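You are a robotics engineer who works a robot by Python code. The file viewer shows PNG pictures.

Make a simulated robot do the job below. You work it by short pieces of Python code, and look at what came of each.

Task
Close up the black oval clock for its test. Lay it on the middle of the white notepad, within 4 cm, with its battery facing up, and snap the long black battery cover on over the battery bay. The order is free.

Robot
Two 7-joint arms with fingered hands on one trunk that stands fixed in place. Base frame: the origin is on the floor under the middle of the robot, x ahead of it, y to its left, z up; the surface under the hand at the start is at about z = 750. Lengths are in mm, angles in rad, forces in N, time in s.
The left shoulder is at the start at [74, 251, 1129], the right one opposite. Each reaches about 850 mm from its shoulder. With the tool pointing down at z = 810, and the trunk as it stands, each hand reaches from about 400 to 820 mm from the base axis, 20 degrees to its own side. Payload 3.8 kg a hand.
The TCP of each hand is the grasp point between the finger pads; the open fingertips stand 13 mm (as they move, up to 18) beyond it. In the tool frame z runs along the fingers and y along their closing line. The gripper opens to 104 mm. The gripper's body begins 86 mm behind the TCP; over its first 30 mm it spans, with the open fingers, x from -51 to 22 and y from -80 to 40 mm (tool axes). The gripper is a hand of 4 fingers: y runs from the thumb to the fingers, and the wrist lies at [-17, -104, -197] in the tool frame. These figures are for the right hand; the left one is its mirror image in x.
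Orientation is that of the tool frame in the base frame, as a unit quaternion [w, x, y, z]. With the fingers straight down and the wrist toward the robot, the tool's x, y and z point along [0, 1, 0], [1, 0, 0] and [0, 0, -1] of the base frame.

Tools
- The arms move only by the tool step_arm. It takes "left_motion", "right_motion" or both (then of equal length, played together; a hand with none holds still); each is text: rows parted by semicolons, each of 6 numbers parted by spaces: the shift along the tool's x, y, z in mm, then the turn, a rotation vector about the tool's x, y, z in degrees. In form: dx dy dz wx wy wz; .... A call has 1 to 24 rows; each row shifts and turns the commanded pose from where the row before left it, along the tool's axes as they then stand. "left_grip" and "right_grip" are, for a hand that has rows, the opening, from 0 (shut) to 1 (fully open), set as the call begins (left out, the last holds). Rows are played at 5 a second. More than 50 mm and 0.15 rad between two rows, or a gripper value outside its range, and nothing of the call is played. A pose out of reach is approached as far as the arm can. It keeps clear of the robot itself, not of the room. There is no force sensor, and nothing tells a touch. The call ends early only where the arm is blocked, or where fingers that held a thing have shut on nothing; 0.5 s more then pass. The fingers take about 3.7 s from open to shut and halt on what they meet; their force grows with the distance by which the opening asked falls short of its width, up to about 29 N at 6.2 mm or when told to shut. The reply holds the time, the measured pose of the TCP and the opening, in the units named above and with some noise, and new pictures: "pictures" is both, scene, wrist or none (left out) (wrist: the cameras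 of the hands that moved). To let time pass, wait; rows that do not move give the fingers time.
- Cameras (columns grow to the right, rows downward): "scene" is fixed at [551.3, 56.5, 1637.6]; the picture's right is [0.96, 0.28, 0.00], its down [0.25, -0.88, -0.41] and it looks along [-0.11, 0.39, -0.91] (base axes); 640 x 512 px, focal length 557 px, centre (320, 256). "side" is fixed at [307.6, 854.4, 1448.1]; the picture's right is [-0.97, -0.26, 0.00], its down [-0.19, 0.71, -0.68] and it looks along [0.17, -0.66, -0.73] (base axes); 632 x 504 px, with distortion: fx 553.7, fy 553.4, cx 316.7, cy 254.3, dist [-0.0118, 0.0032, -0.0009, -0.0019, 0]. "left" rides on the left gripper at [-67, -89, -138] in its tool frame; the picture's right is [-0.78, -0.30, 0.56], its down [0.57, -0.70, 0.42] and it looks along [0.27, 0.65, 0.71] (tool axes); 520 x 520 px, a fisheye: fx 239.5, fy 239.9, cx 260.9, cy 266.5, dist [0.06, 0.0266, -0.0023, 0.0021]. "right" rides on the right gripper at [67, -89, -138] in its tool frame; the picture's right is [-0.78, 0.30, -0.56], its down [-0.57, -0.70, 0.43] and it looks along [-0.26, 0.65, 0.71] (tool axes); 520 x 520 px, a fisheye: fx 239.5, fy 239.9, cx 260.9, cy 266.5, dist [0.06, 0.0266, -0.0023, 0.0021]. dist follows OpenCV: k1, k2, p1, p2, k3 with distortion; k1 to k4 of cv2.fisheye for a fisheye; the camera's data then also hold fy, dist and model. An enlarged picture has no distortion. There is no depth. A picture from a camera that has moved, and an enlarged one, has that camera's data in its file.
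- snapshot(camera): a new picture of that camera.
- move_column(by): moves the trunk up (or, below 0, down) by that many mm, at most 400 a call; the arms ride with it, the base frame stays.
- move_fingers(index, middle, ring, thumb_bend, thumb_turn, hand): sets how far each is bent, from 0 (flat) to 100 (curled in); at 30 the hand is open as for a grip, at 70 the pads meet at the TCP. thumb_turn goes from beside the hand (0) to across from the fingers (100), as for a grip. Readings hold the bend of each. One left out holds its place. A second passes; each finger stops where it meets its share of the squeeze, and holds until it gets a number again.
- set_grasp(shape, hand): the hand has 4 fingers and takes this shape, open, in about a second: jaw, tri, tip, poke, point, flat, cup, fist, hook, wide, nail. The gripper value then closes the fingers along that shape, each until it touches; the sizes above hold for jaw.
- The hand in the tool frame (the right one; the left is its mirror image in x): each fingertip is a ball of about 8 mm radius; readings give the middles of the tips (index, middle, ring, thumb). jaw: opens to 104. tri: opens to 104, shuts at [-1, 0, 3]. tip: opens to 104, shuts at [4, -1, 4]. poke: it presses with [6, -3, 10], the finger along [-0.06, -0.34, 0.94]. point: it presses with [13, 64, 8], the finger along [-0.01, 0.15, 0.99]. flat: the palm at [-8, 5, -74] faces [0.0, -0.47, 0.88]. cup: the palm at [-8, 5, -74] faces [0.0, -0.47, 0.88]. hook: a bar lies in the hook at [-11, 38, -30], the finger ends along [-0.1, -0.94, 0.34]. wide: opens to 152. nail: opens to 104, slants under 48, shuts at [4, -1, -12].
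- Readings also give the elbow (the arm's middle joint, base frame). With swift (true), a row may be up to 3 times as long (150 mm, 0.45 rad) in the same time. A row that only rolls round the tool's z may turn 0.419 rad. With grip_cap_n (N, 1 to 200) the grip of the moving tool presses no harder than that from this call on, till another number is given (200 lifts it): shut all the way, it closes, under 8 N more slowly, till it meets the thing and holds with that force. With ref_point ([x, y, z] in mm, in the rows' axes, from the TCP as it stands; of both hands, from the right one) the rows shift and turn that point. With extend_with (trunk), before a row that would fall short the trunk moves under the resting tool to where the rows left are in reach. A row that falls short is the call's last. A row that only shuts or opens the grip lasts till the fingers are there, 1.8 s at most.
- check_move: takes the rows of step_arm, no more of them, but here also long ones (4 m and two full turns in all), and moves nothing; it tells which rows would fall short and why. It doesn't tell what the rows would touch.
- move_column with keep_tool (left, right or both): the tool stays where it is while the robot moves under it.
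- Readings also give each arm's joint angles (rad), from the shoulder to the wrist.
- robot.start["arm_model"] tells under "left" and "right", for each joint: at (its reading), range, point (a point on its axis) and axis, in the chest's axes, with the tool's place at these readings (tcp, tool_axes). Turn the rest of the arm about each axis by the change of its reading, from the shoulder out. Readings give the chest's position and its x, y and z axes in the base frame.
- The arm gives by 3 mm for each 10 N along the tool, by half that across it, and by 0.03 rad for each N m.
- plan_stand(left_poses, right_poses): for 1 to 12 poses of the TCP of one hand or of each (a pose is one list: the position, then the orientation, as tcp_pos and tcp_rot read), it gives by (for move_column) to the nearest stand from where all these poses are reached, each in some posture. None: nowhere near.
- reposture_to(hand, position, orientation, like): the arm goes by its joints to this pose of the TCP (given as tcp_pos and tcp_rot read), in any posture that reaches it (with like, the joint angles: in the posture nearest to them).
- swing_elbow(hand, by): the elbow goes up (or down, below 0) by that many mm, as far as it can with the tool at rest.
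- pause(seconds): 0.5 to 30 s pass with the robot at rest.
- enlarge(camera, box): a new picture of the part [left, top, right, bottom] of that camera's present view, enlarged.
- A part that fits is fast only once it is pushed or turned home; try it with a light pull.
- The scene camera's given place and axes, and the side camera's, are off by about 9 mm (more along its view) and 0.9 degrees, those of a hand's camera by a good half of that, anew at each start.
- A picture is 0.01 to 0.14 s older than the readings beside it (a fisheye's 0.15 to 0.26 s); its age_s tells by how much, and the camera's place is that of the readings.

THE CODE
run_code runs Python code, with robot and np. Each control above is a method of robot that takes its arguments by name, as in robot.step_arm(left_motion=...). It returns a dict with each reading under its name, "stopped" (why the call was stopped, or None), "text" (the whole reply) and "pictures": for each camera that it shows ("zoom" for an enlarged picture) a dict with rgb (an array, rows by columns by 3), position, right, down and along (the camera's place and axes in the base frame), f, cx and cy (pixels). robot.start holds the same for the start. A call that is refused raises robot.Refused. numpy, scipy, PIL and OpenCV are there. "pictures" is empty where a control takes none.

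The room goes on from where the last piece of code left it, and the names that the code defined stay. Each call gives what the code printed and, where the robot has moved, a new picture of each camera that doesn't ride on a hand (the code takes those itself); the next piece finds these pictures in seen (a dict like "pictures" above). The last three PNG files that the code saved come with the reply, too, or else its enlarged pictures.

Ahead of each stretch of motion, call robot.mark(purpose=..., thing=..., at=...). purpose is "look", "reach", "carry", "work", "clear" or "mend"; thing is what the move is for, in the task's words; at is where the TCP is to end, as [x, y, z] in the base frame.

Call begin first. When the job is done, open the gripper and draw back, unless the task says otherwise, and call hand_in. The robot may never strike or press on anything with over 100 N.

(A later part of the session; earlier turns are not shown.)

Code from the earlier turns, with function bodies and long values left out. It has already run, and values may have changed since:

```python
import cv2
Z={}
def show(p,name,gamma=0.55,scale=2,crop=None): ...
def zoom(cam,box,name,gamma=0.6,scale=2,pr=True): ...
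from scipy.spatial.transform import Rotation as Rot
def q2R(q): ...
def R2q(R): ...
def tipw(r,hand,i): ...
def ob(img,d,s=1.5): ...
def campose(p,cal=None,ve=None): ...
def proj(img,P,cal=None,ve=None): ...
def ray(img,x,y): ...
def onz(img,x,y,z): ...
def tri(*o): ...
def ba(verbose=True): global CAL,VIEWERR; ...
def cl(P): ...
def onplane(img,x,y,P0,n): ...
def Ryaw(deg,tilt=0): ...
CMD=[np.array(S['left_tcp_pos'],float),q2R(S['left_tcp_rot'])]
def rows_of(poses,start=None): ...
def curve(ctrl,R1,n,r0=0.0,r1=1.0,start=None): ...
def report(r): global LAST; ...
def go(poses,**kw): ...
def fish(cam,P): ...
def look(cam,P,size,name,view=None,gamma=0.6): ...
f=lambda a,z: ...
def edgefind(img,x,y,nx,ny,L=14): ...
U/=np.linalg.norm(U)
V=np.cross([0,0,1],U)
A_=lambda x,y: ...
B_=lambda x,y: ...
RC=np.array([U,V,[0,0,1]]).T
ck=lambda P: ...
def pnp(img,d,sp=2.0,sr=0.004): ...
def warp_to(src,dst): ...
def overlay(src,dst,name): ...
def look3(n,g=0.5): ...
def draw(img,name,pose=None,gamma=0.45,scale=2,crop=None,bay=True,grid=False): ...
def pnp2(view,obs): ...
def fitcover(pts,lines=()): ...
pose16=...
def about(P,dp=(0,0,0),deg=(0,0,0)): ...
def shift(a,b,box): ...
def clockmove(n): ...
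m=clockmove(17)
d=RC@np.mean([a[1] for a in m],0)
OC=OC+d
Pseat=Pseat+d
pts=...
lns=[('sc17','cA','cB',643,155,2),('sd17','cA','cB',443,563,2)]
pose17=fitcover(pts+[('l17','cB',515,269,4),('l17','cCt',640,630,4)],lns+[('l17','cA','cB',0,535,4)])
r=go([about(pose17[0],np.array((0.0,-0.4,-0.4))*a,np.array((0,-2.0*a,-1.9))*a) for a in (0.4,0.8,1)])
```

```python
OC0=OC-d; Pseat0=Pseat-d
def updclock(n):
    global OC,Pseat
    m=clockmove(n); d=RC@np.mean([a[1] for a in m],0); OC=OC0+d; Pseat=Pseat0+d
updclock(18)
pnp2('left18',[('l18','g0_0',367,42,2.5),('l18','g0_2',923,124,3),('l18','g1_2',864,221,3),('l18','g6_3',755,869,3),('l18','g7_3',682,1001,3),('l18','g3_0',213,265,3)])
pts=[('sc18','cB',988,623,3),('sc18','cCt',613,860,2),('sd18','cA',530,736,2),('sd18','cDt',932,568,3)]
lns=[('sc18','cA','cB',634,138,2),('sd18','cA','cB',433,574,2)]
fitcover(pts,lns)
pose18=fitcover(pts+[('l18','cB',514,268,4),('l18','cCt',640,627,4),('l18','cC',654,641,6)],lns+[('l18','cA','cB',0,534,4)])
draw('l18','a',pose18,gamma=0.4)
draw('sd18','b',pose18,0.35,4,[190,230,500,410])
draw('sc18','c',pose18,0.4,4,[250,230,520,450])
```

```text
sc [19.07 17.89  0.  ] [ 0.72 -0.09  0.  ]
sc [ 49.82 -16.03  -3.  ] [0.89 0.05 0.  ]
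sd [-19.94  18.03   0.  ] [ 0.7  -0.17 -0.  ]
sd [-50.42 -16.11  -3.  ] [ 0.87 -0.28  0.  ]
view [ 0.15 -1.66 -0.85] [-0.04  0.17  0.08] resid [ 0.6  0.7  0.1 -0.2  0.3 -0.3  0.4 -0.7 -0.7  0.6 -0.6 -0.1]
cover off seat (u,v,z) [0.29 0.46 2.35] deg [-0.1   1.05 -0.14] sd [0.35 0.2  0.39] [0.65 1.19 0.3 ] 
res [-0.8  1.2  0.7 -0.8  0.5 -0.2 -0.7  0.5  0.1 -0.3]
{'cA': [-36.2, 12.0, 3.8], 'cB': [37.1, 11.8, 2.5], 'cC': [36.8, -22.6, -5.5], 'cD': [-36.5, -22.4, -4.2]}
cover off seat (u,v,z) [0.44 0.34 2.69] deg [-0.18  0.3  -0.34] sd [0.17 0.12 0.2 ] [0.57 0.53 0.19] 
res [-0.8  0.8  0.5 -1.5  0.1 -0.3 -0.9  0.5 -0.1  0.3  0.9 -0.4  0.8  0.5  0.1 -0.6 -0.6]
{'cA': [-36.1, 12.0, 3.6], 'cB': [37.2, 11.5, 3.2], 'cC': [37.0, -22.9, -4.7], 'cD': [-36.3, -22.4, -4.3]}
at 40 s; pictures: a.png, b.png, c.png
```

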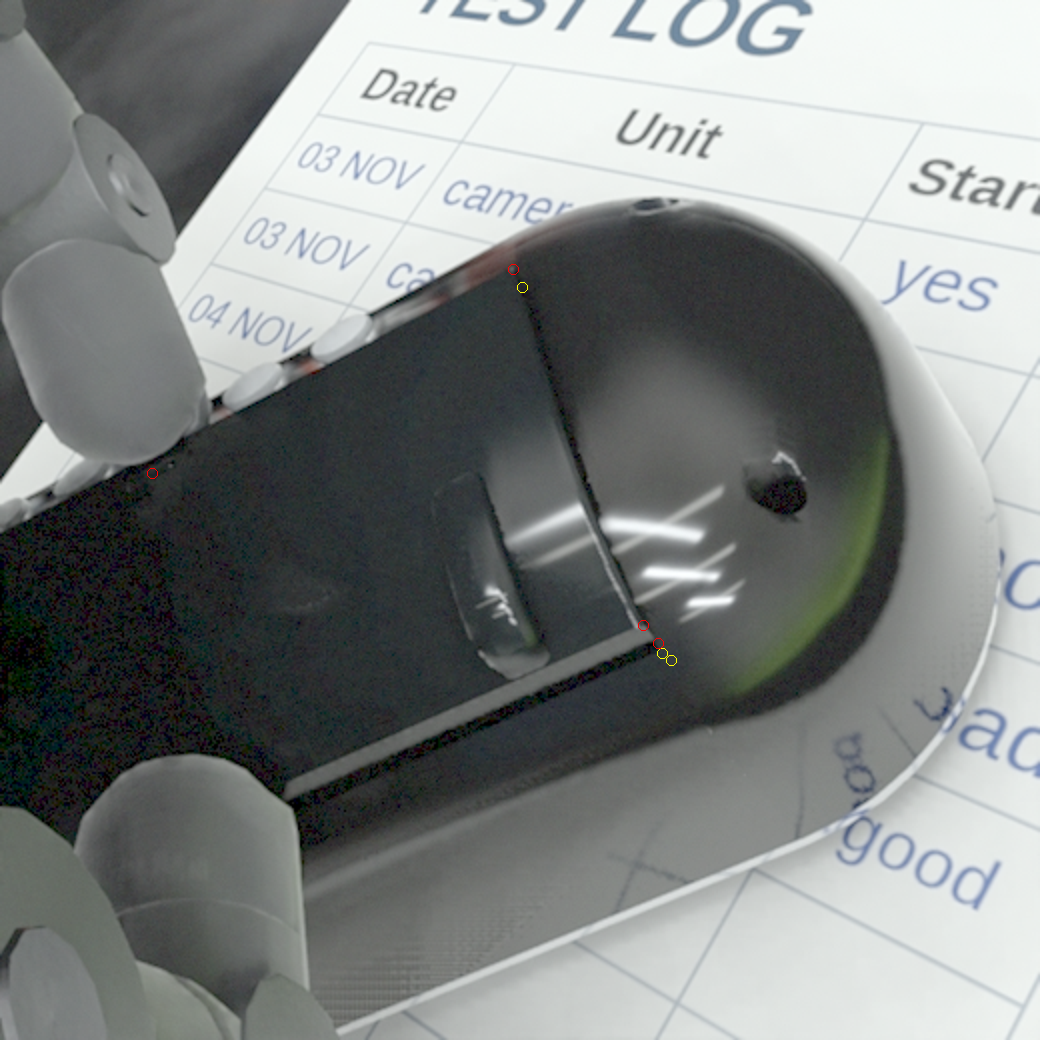

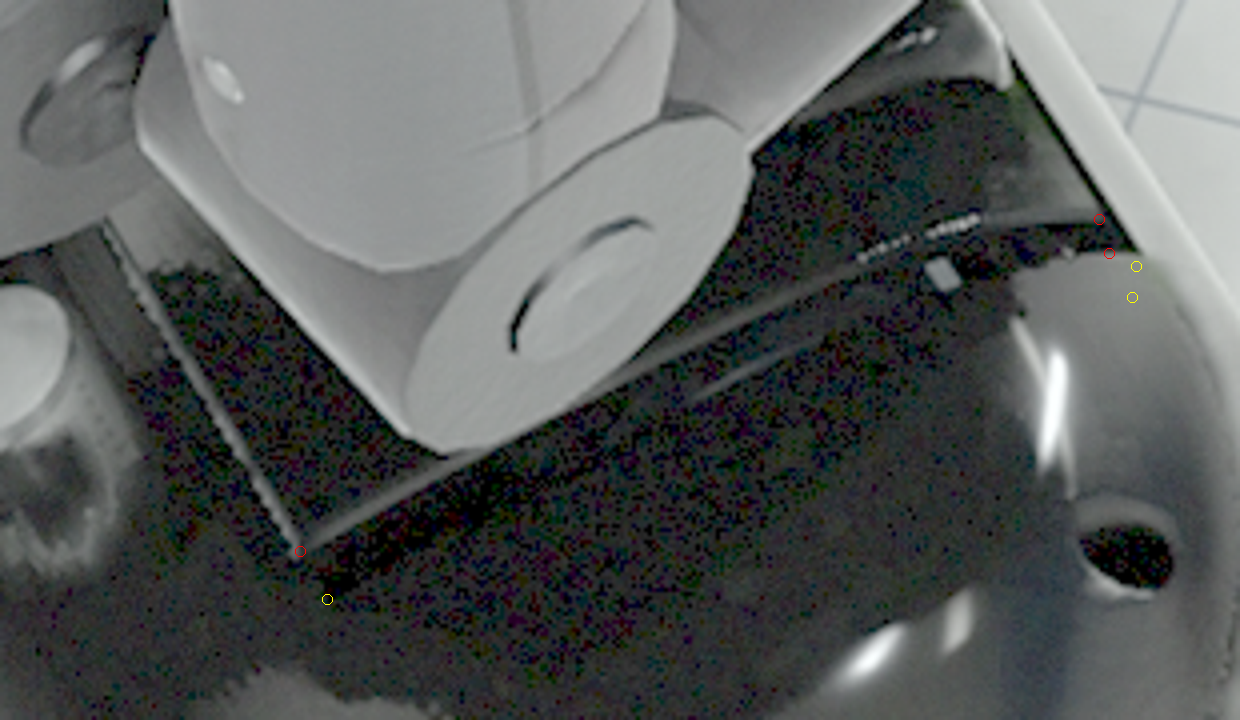

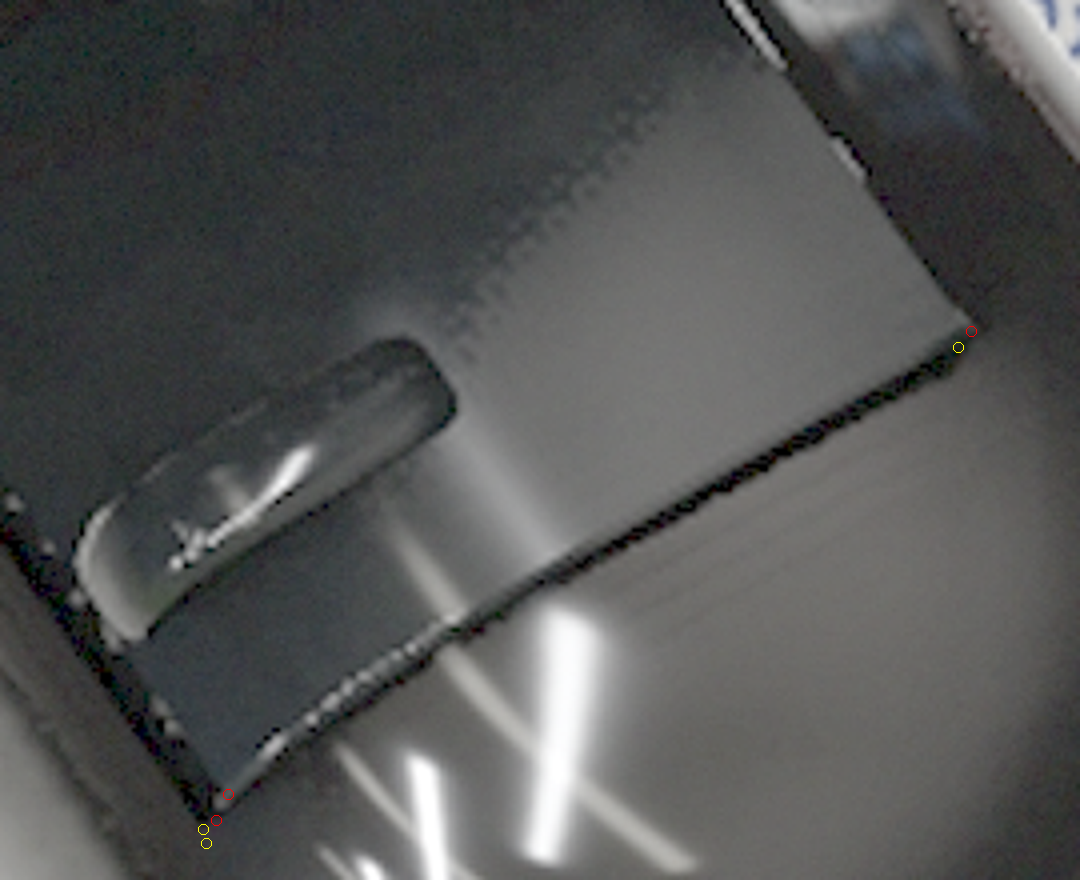

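```python
r=go([about(pose18[0],np.array((-0.15,-0.7,-0.8))*a,np.array((0,-0.3,0))*a) for a in (0.6,1)]); R19=r
look3(19)
```

```text
t 40.9 stopped None tcp [550.5 472.5 786.1] err [-0.15  0.72  0.44] roterr(tool,deg) [ 0.07 -0.12 -0.18] gap 28.8
 tips [[-8.7, 20.6, -11.7], [11.1, -2.2, -54.6], [29.6, -4.9, -62.1], [-0.6, -23.4, -12.8]] bend [71.0, 99.0, 100.0, 50.0, 100.0] q [0.545, 0.972, -0.574, 1.843, 0.185, -1.494, 1.529] elbow [175.0, 504.8, 961.2]
at 41 s; pictures: scene, side, l19.png, sc19.png, sd19.png
```

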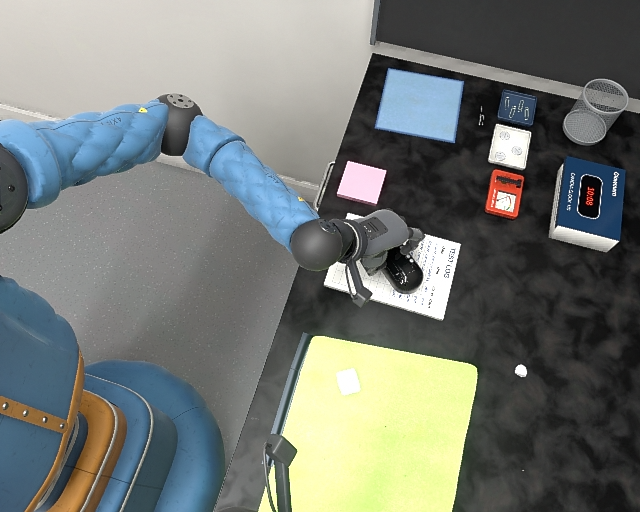

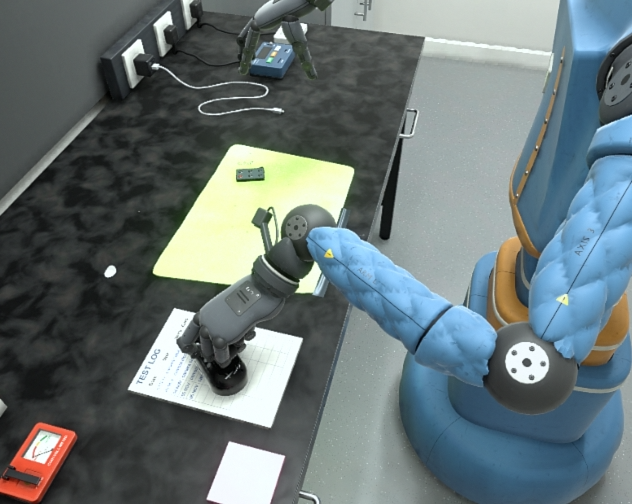

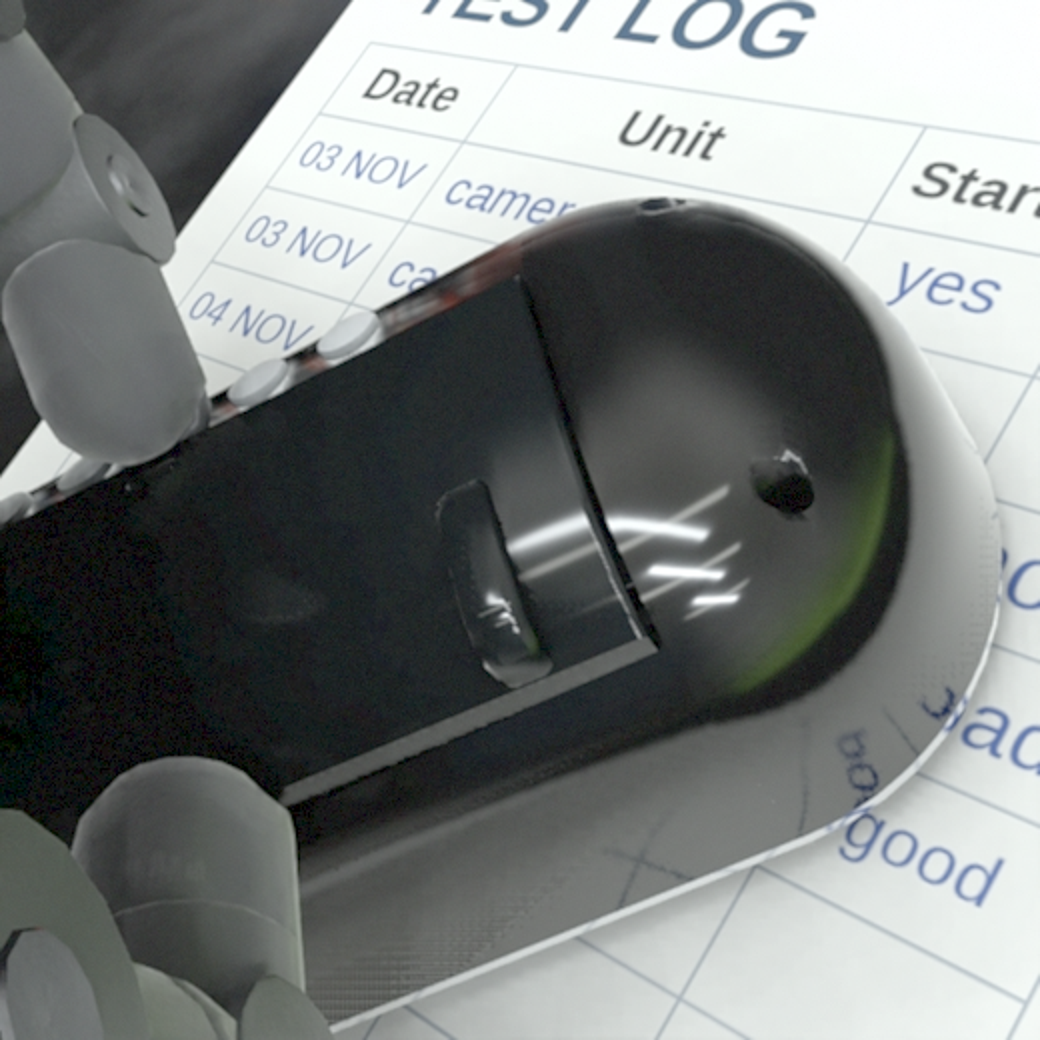

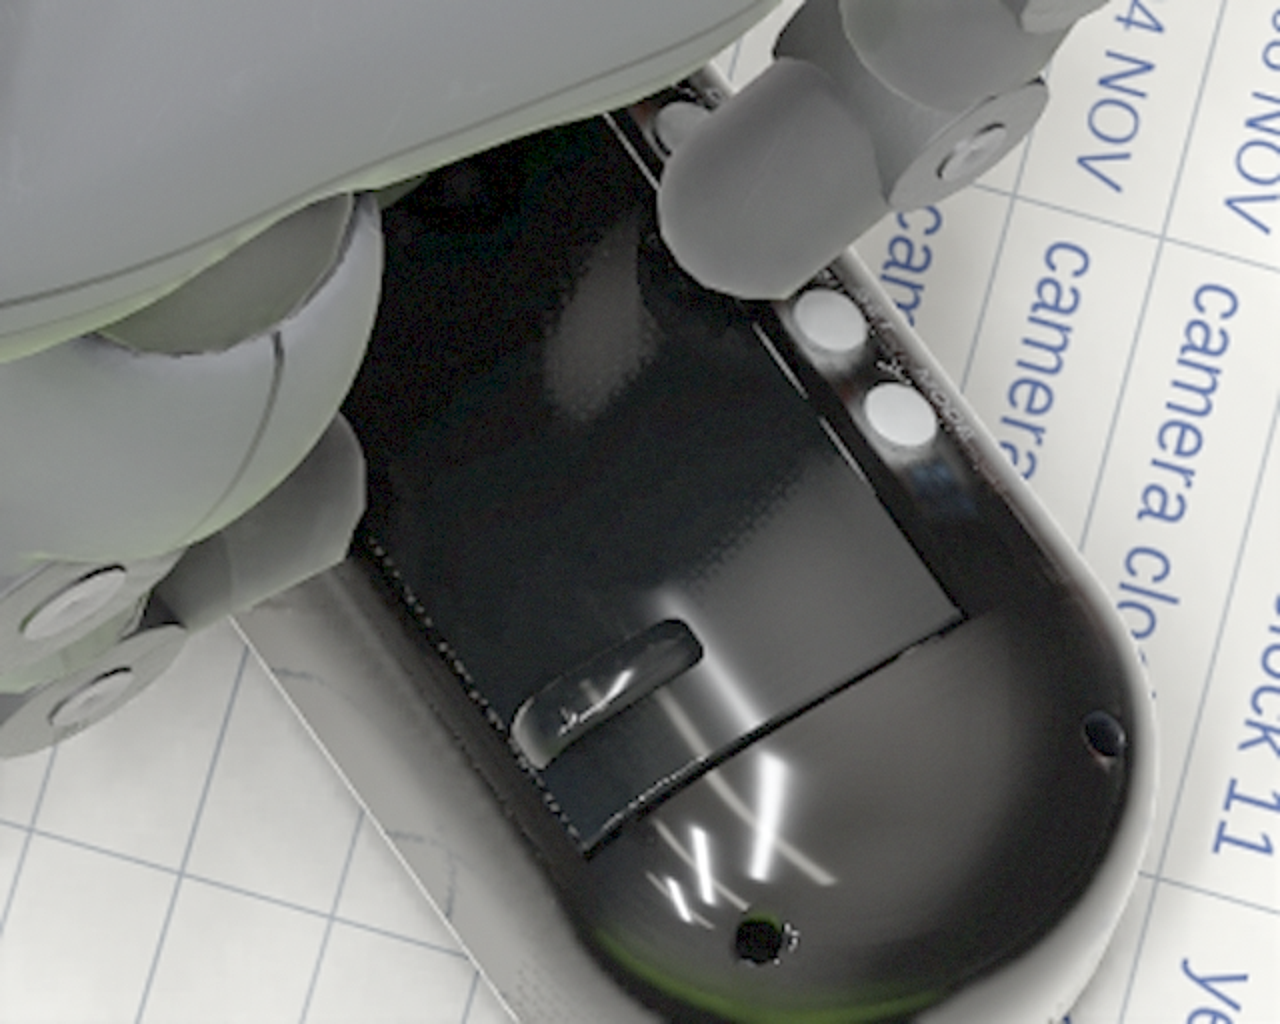

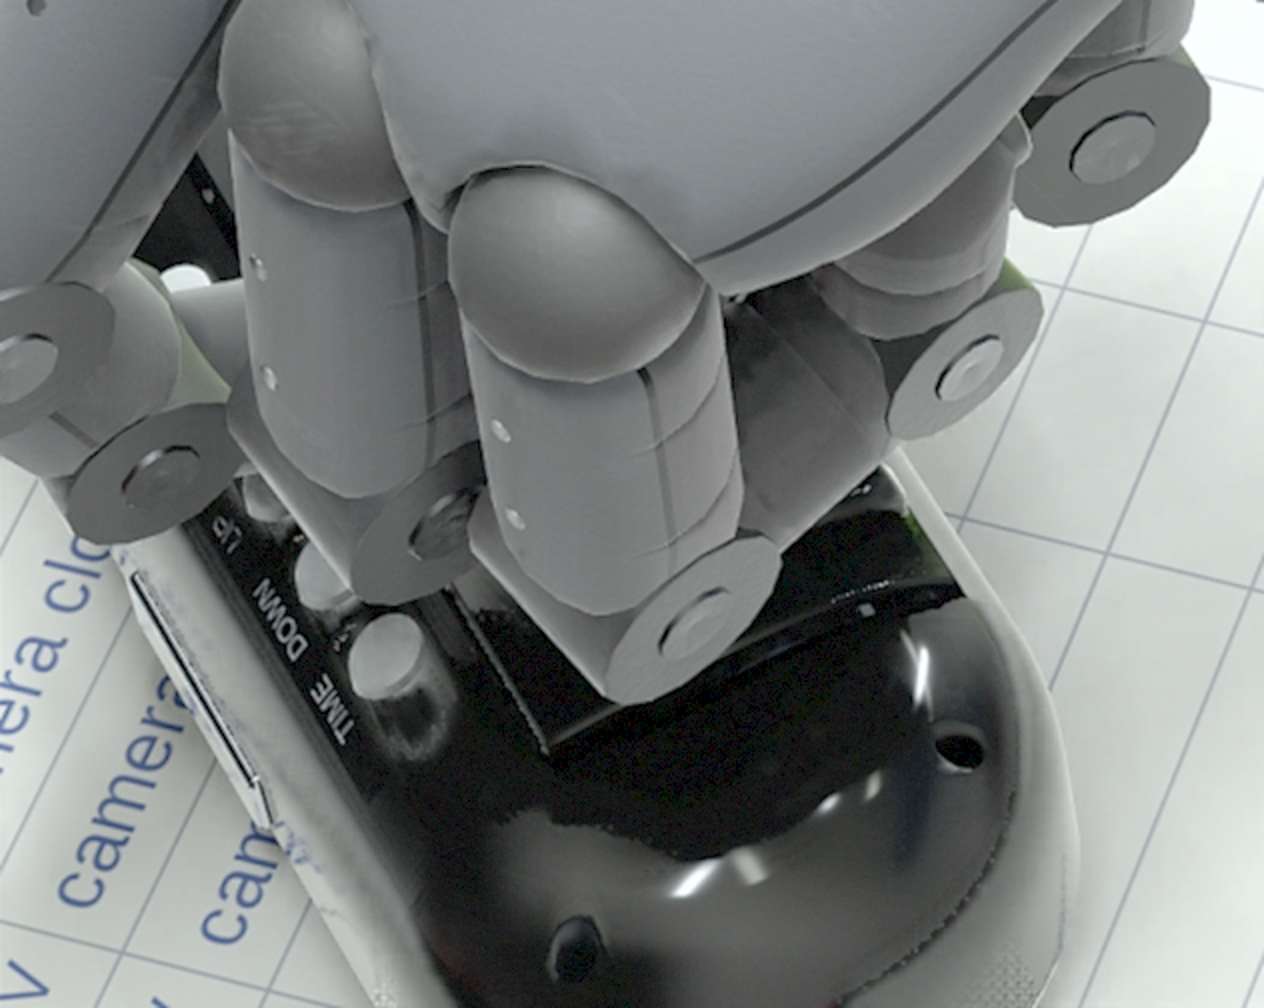

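```python
def clockmove(n):
    out=[]
    for c,box,z in [('sc',(868,378,950,458),OC[2]),('sc',(725,905,820,985),OC[2]-3),('sd',(335,600,425,705),OC[2]),('sd',(905,715,990,785),OC[2]-3)]:
        try:
            Z['tmp']={'rgb':warp_to(c+str(n),c+'15')}
            d=shift(c+'15','tmp',box); x,y=(box[0]+box[2])/2,(box[1]+box[3])/2
            P=onz(c+'15',x,y,z); out.append((ck(P),(onz(c+'15',x+d[0],y+d[1],z)-P)@RC)); print(c,*out[-1])
        except Exception as e: print(c,'fail')
    return out
updclock(19)
pnp2('left19',[('l19','g0_0',369,42,2.5),('l19','g0_2',926,128,3),('l19','g1_2',867,224,3),('l19','g6_3',758,865,3),('l19','g7_3',684,997,3),('l19','g3_0',215,262,3)])
pts=[('sc19','cB',964,613,3),('sc19','cCt',586,846,2),('sd19','cA',548,748,2),('sd19','cDt',954,584,3)]
lns=[('sc19','cA','cB',606,113,2),('sd19','cA','cB',448,586,2)]
pose19=fitcover(pts+[('l19','cB',519,276,4),('l19','cCt',641,636,4),('l19','cC',657,651,6)],lns+[('l19','cA','cB',0,531,4)])
off=(pose19[0]-Pseat)@RC
if abs(off[0])<0.6 and abs(off[1])<0.7:
    robot.mark(purpose='clear',thing='long black battery cover',at=(CMD[0]+[0,0,9]).round(1).tolist())
    r=go([tuple(CMD)],left_grip=39/104); R20=r
    look3(20)
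```

```text
sc [18.48 17.92  0.  ] [ 0.62 -0.21 -0.  ]
sc [ 49.23 -16.01  -3.  ] [ 0.74 -0.09  0.  ]
sd [-20.53  18.06   0.  ] [ 0.58 -0.29 -0.  ]
sd [-51.01 -16.09  -3.  ] [ 0.65 -0.43  0.  ]
view [ 0.42 -0.37 -1.64] [-0.1   0.17  0.09] resid [ 0.7  0.5  0.1 -0.1  0.3 -0.4  0.2 -0.4 -0.5  0.4 -0.9 -0. ]
cover off seat (u,v,z) [-0.18 -0.18  2.8 ] deg [ 0.22  0.45 -0.68] sd [0.17 0.13 0.2 ] [0.56 0.53 0.19] 
res [-1.  -0.   0.9 -1.4 -0.9  0.2 -0.7 -0.  -0.2  0.3  1.2  0.2  0.5  0.7 -0.1 -1.3 -1. ]
{'cA': [-36.6, 11.6, 4.0], 'cB': [36.7, 10.8, 3.4], 'cC': [36.2, -23.6, -4.8], 'cD': [-37.1, -22.7, -4.2]}
t 42.2 stopped None tcp [551.8 471.5 785.5] err [ 1.15 -0.28 -0.16] roterr(tool,deg) [ 0.07 -0.12 -0.18] gap 39.1
 tips [[-9.5, 26.5, -11.0], [11.0, -3.7, -46.7], [30.4, -7.0, -55.6], [-0.6, -28.0, -13.2]] bend [65.0, 94.0, 96.0, 44.0, 100.0] q [0.546, 0.969, -0.576, 1.84, 0.183, -1.494, 1.529] elbow [175.9, 505.6, 959.7]
at 42 s; pictures: scene, side, l20.png, sc20.png, sd20.png
```

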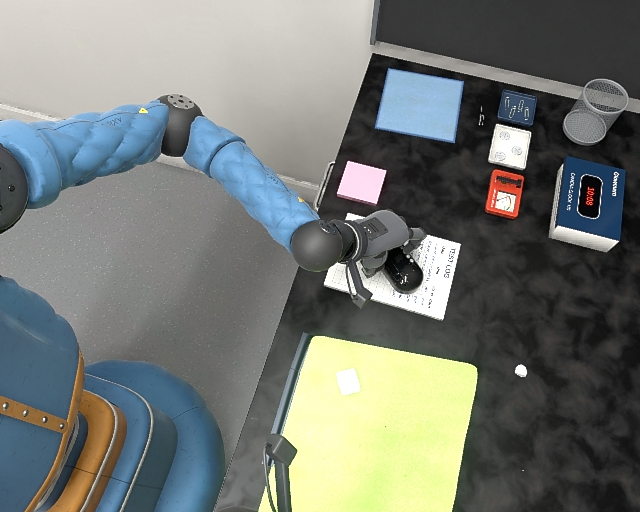

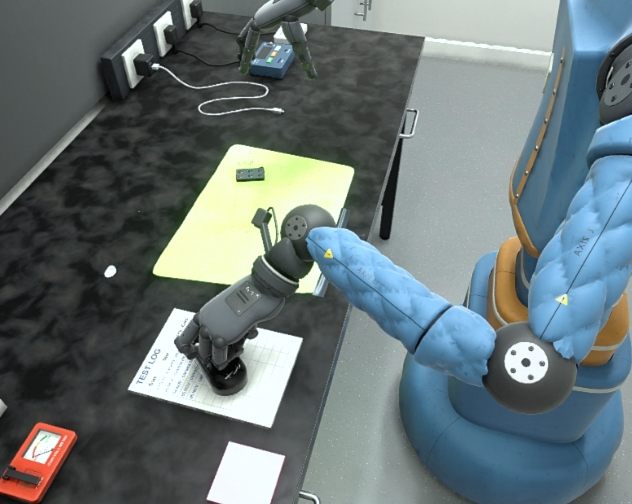

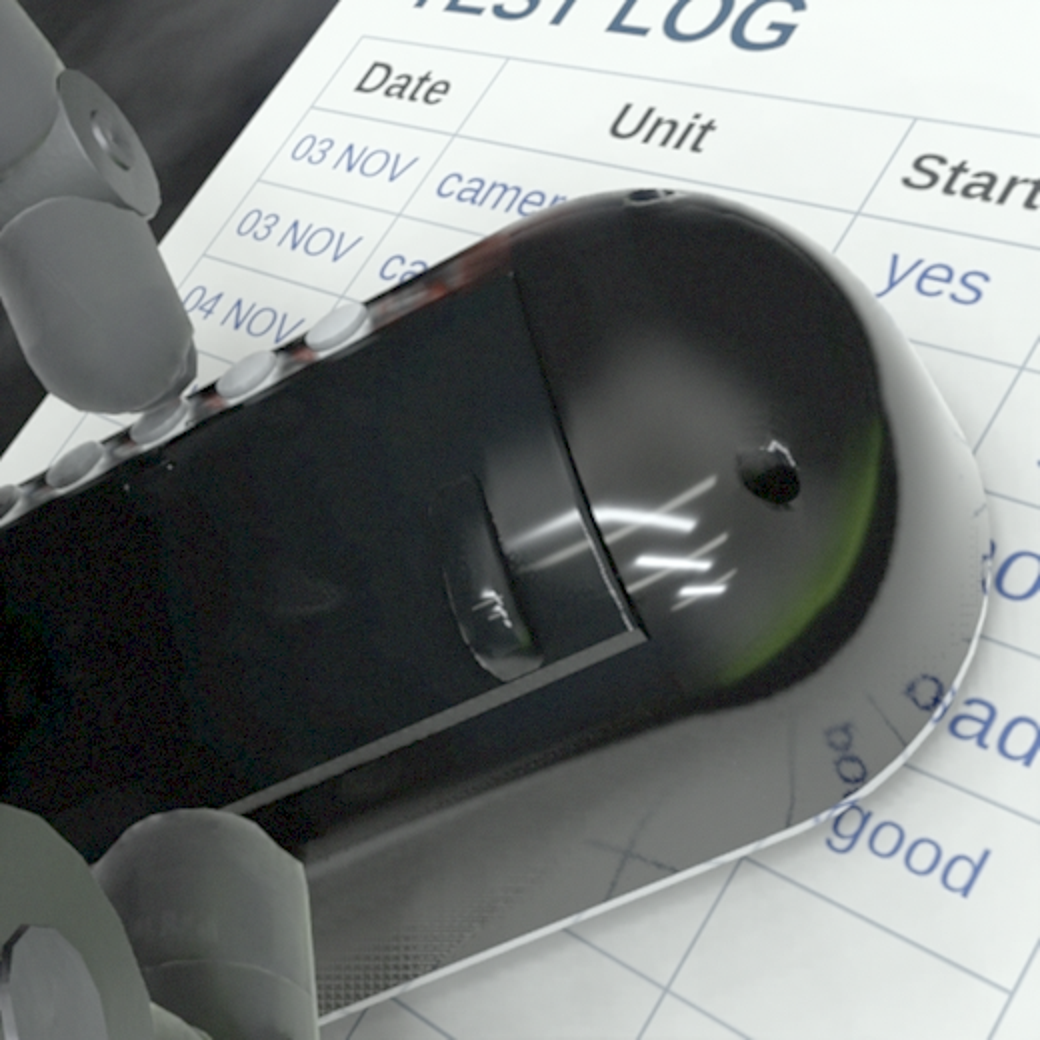

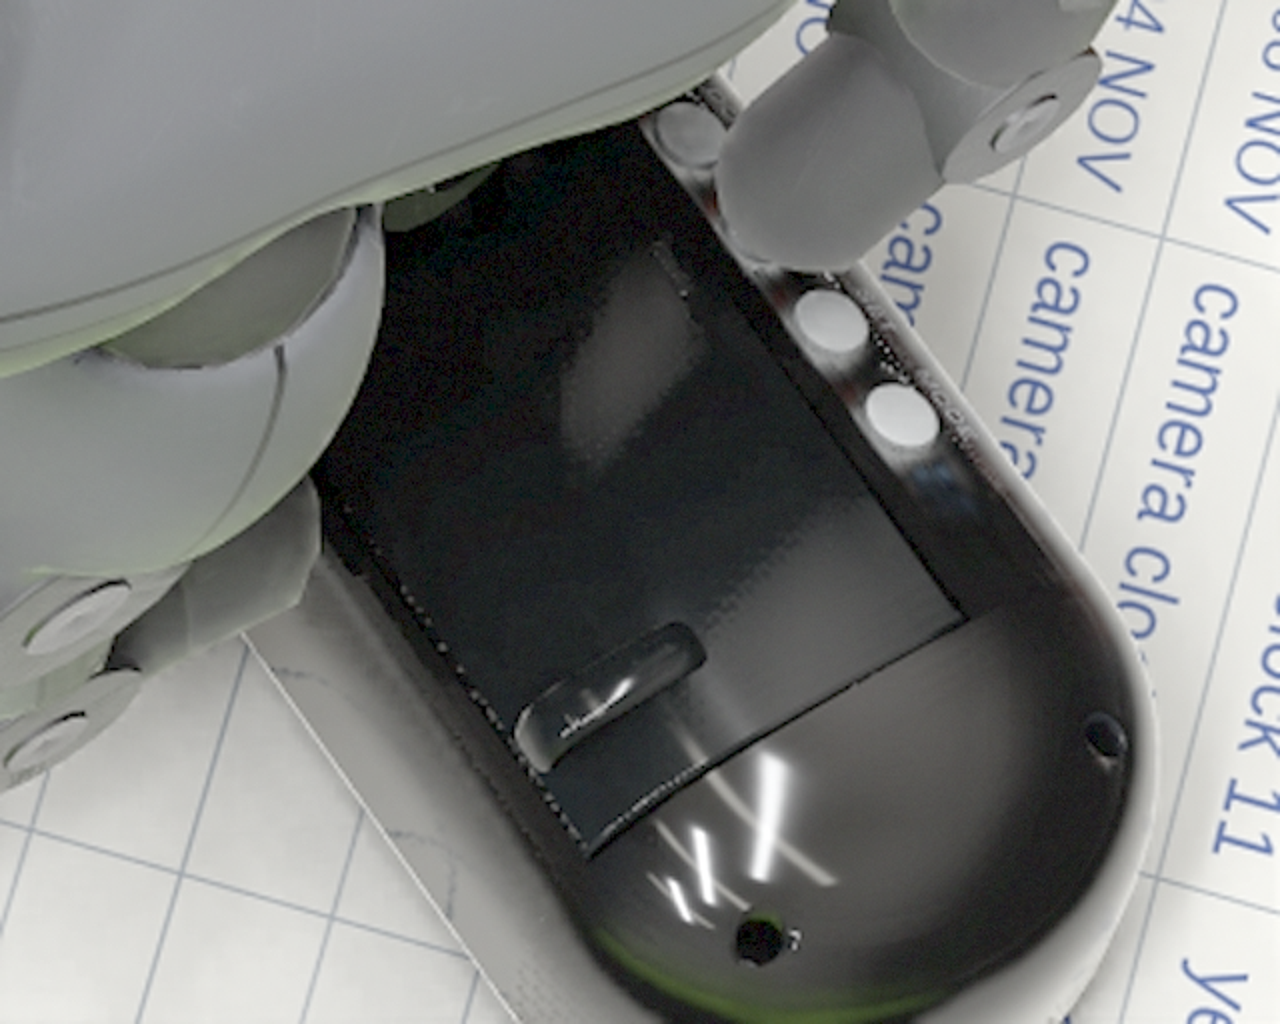

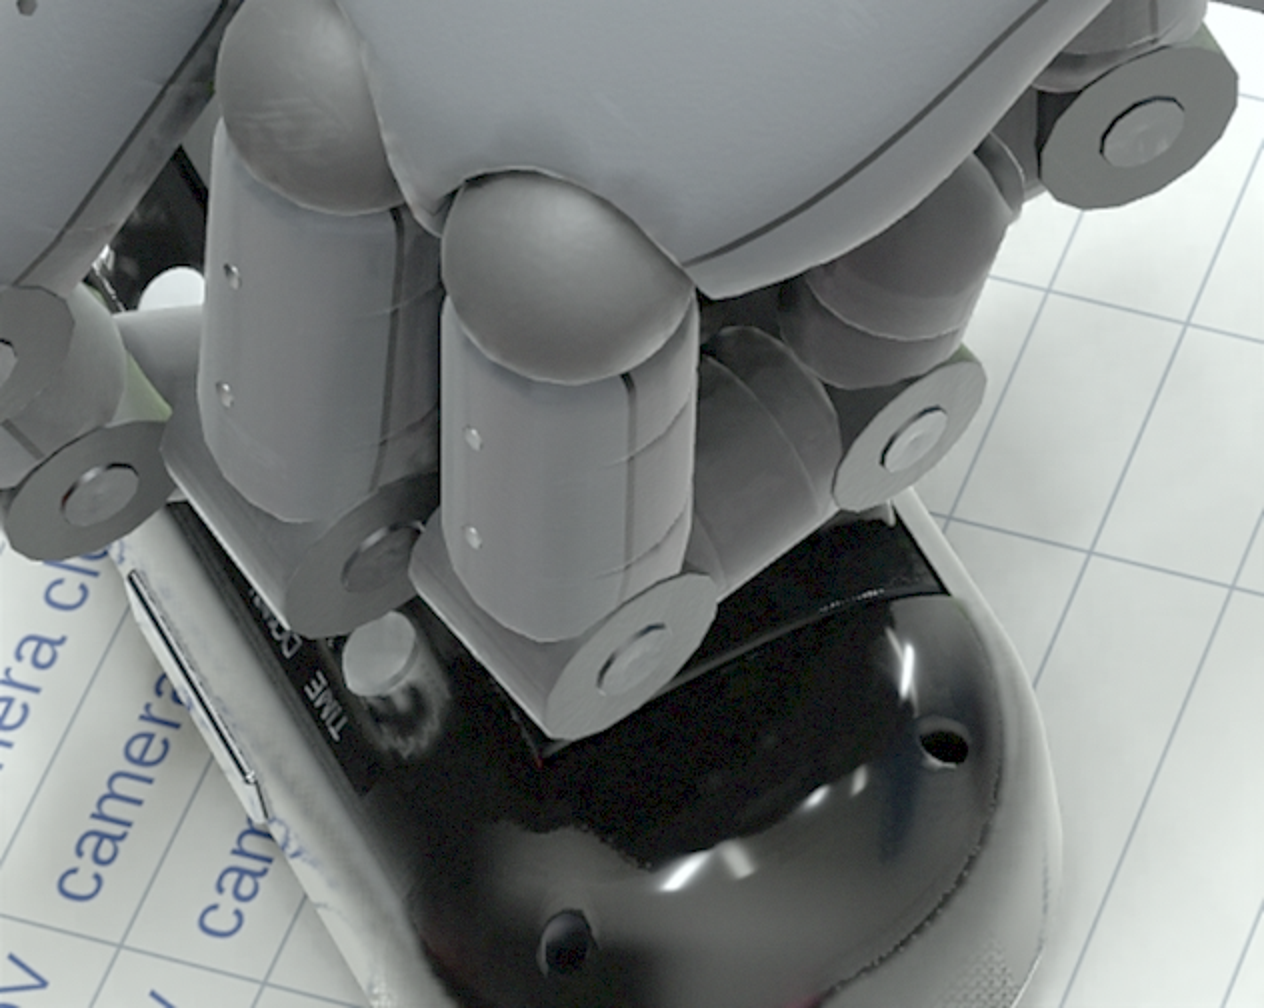

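```python
updclock(20)
pnp2('left20',[('l20','g0_0',361,36,2.5),('l20','g0_2',916,118,3),('l20','g1_2',857,214,3),('l20','g6_3',745,857,3),('l20','g7_3',671,990,3),('l20','g3_0',206,256,3)])
pose20=fitcover([('sc20','cB',964,616,3),('sc20','cCt',590,851,2),('sd20','cA',544,755,4),('sd20','cDt',943,591,3),('l20','cB',512,273,4),('l20','cCt',632,629,4)])
PP=OC+RC@np.array([0,-5.0,2.2])
Rp=CMD[1].copy(); TP=PP-Rp@np.array([-6,-3,10.]); print(TP)
robot.mark(purpose='reach',thing='long black battery cover',at=TP.round(1).tolist())
r=go(curve([CMD[0]+[0,0,18],TP+[0,0,13]],Rp,5))
r=robot.set_grasp(shape='poke',hand='left'); report(r); R21=r
print('index ball',ck(tipw(r,'left',0)),'thumb',ck(tipw(r,'left',3)))
look3(21)
```

```text
sc [18.63 18.05  0.  ] [ 0.71 -0.18  0.  ]
sc [ 49.38 -15.88  -3.  ] [ 0.84 -0.03  0.  ]
sd [-20.38  18.19   0.  ] [ 0.69 -0.23 -0.  ]
sd [-50.87 -15.96  -3.  ] [ 0.83 -0.31  0.  ]
view [-0.06 -0.75 -0.66] [-0.03  0.08  0.17] resid [ 0.6  0.3  0.2  0.1  0.3 -0.1  0.3 -0.5 -0.6  0.2 -0.9 -0. ]
cover off seat (u,v,z) [-0.12 -0.26  1.44] deg [ 0.02 -0.13 -0.36] sd [0.23 0.21 0.25] [0.74 0.76 0.22] 
res [-0.8  0.5  0.1 -0.8 -0.   0.2 -0.3 -0.2 -0.7 -0.2  1.5 -0. ]
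{'cA': [-36.7, 11.4, 2.2], 'cB': [36.6, 10.9, 2.3], 'cC': [36.4, -23.5, -5.7], 'cD': [-36.9, -23.0, -5.9]}
[549.98 473.89 804.48]
t 43.5 stopped None tcp [550.6 475.3 817.2] err [ 0.62  1.41 -0.28] roterr(tool,deg) [ 0.07 -0.12 -0.18] gap 39.1
 tips [[-9.5, 26.5, -11.0], [10.8, -5.0, -46.8], [29.5, -7.5, -54.0], [-0.6, -28.0, -13.2]] bend [65.0, 93.0, 95.0, 44.0, 100.0] q [0.574, 1.002, -0.538, 1.892, 0.236, -1.552, 1.492] elbow [172.5, 512.4, 971.8]
t 45.1 stopped None tcp [550.1 474.  818. ] err [0.12 0.11 0.52] roterr(tool,deg) [ 0.07 -0.12 -0.18] gap 0.2
 tips [[-6.5, 2.8, 4.1], [10.9, -2.5, -43.4], [29.9, -7.4, -48.4], [-12.5, -0.4, -36.5]] bend [70.0, 91.0, 91.0, 100.0, 94.0] q [0.572, 1.002, -0.538, 1.895, 0.236, -1.553, 1.492] elbow [172.5, 512.4, 971.8]
index ball [-0.46 -0.29 22.66] thumb [  3.85 -10.78  62.23]
at 45 s; pictures: scene, side, l21.png, sc21.png, sd21.png
```

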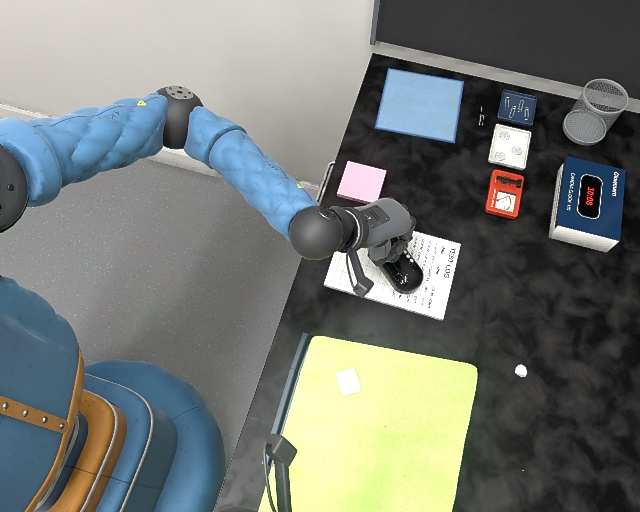

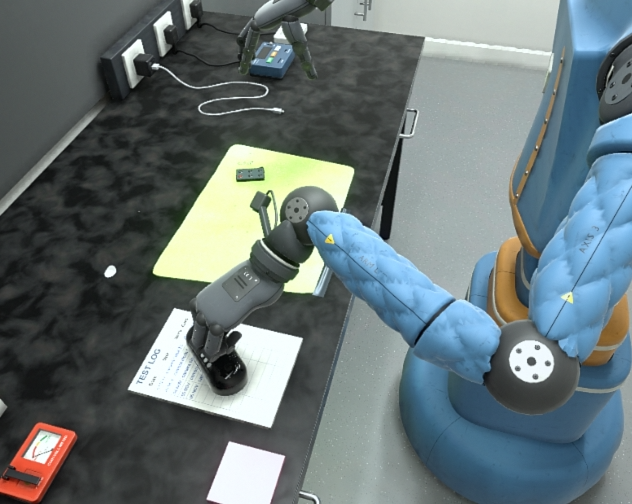

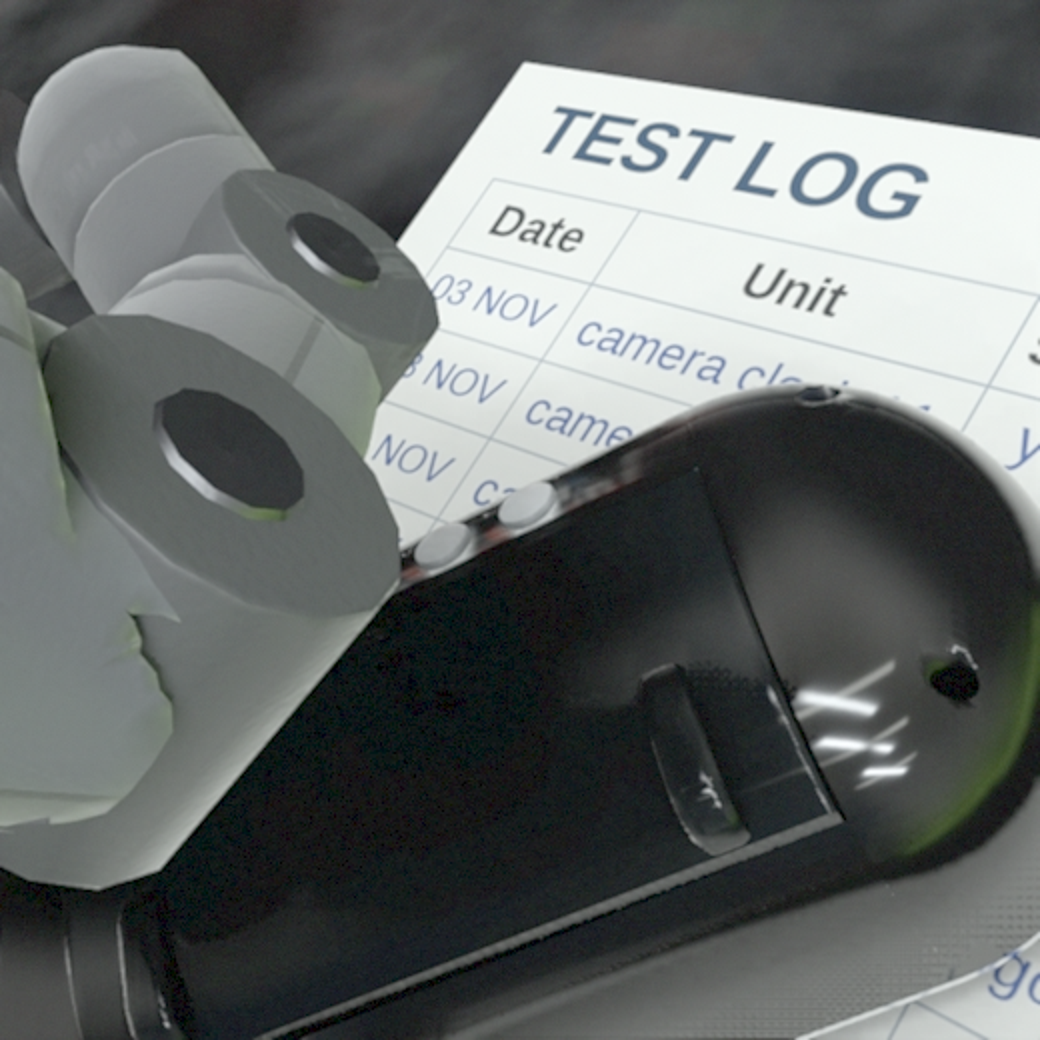

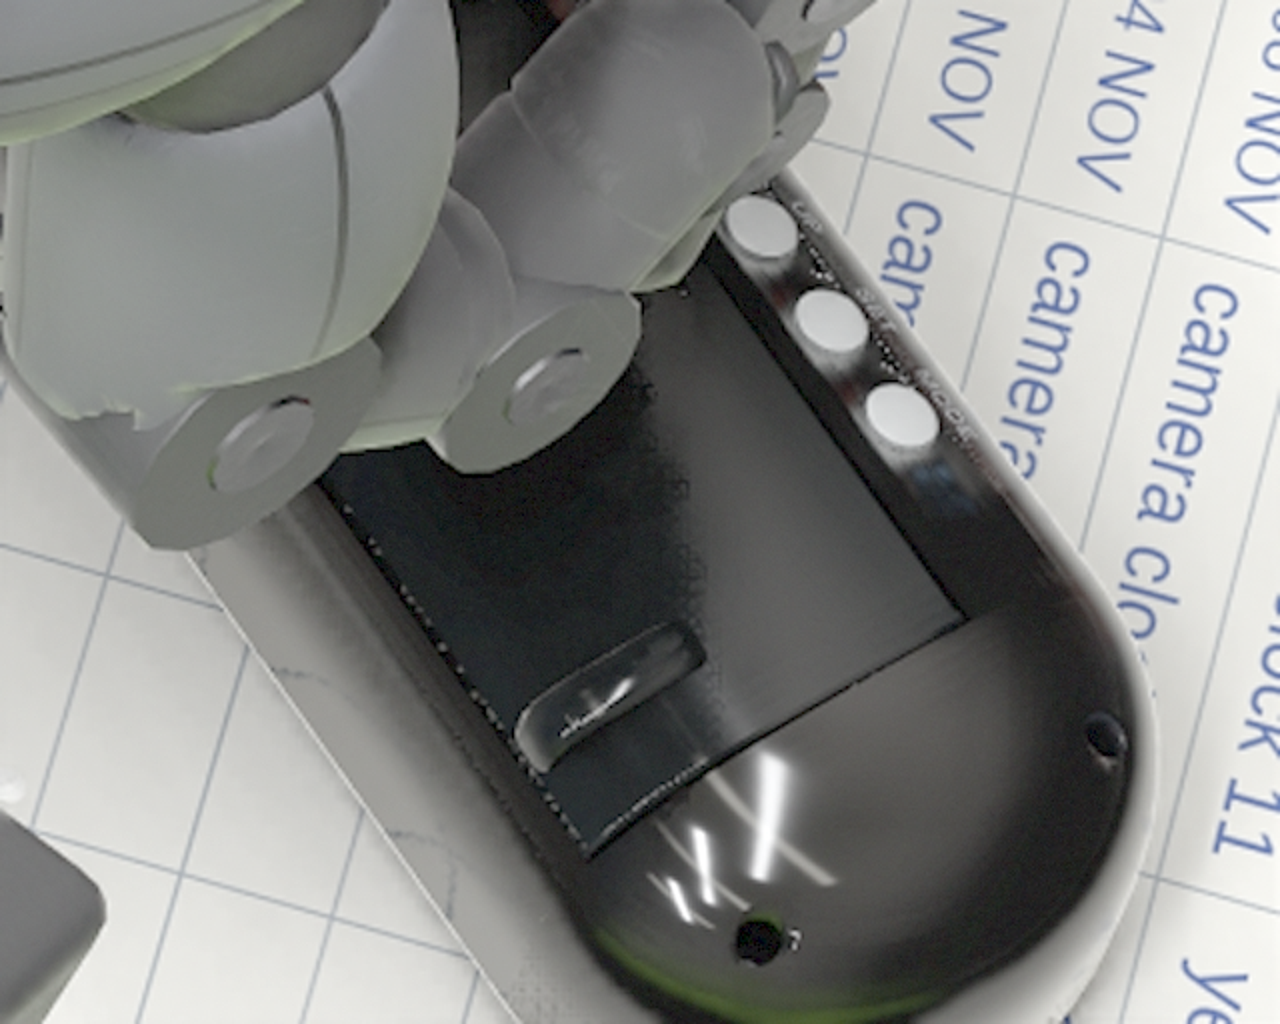

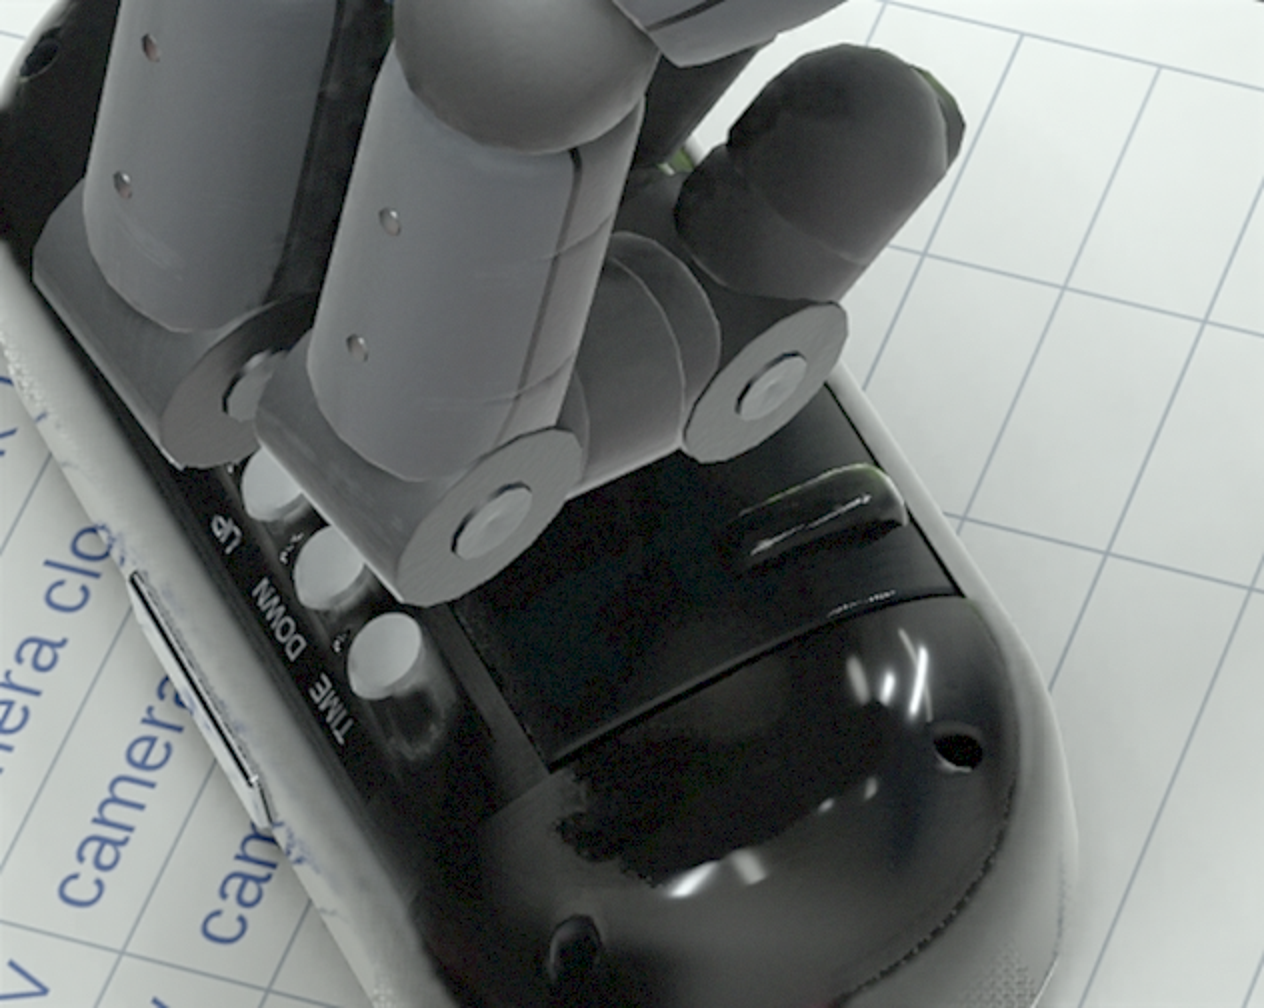

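```python
TC=CMD[0]-4.5*V+0.4*U+[0,0,-12.0]
robot.mark(purpose='work',thing='long black battery cover',at=(TC-[0,0,1.5]).round(1).tolist())
p0=CMD[0].copy()
path=[(p0-2*V+[0,0,-3],Rp),(TC+[0,0,4.5],Rp)]+[(TC+[0,0,z],Rp) for z in (1,-1.5,-3.5,-5.5,-7,-7)]
r=go(path); R22=r
print('index ball',ck(tipw(r,'left',0)))
look3(22)
```

```text
t 46.9 stopped None tcp [547.4 470.7 802.6] err [0.15 0.41 4.12] roterr(tool,deg) [-0.22 -0.26 -0.3 ] gap 0.2
 tips [[-6.4, -0.6, 3.2], [10.7, -3.1, -45.6], [30.1, -7.5, -52.9], [-6.9, -3.3, -40.0]] bend [71.0, 93.0, 95.0, 100.0, 100.0] q [0.56, 0.995, -0.572, 1.878, 0.206, -1.525, 1.529] elbow [173.5, 512.4, 966.7]
index ball [ 0.03 -8.02  7.5 ]
at 47 s; pictures: scene, side, l22.png, sc22.png, sd22.png
```

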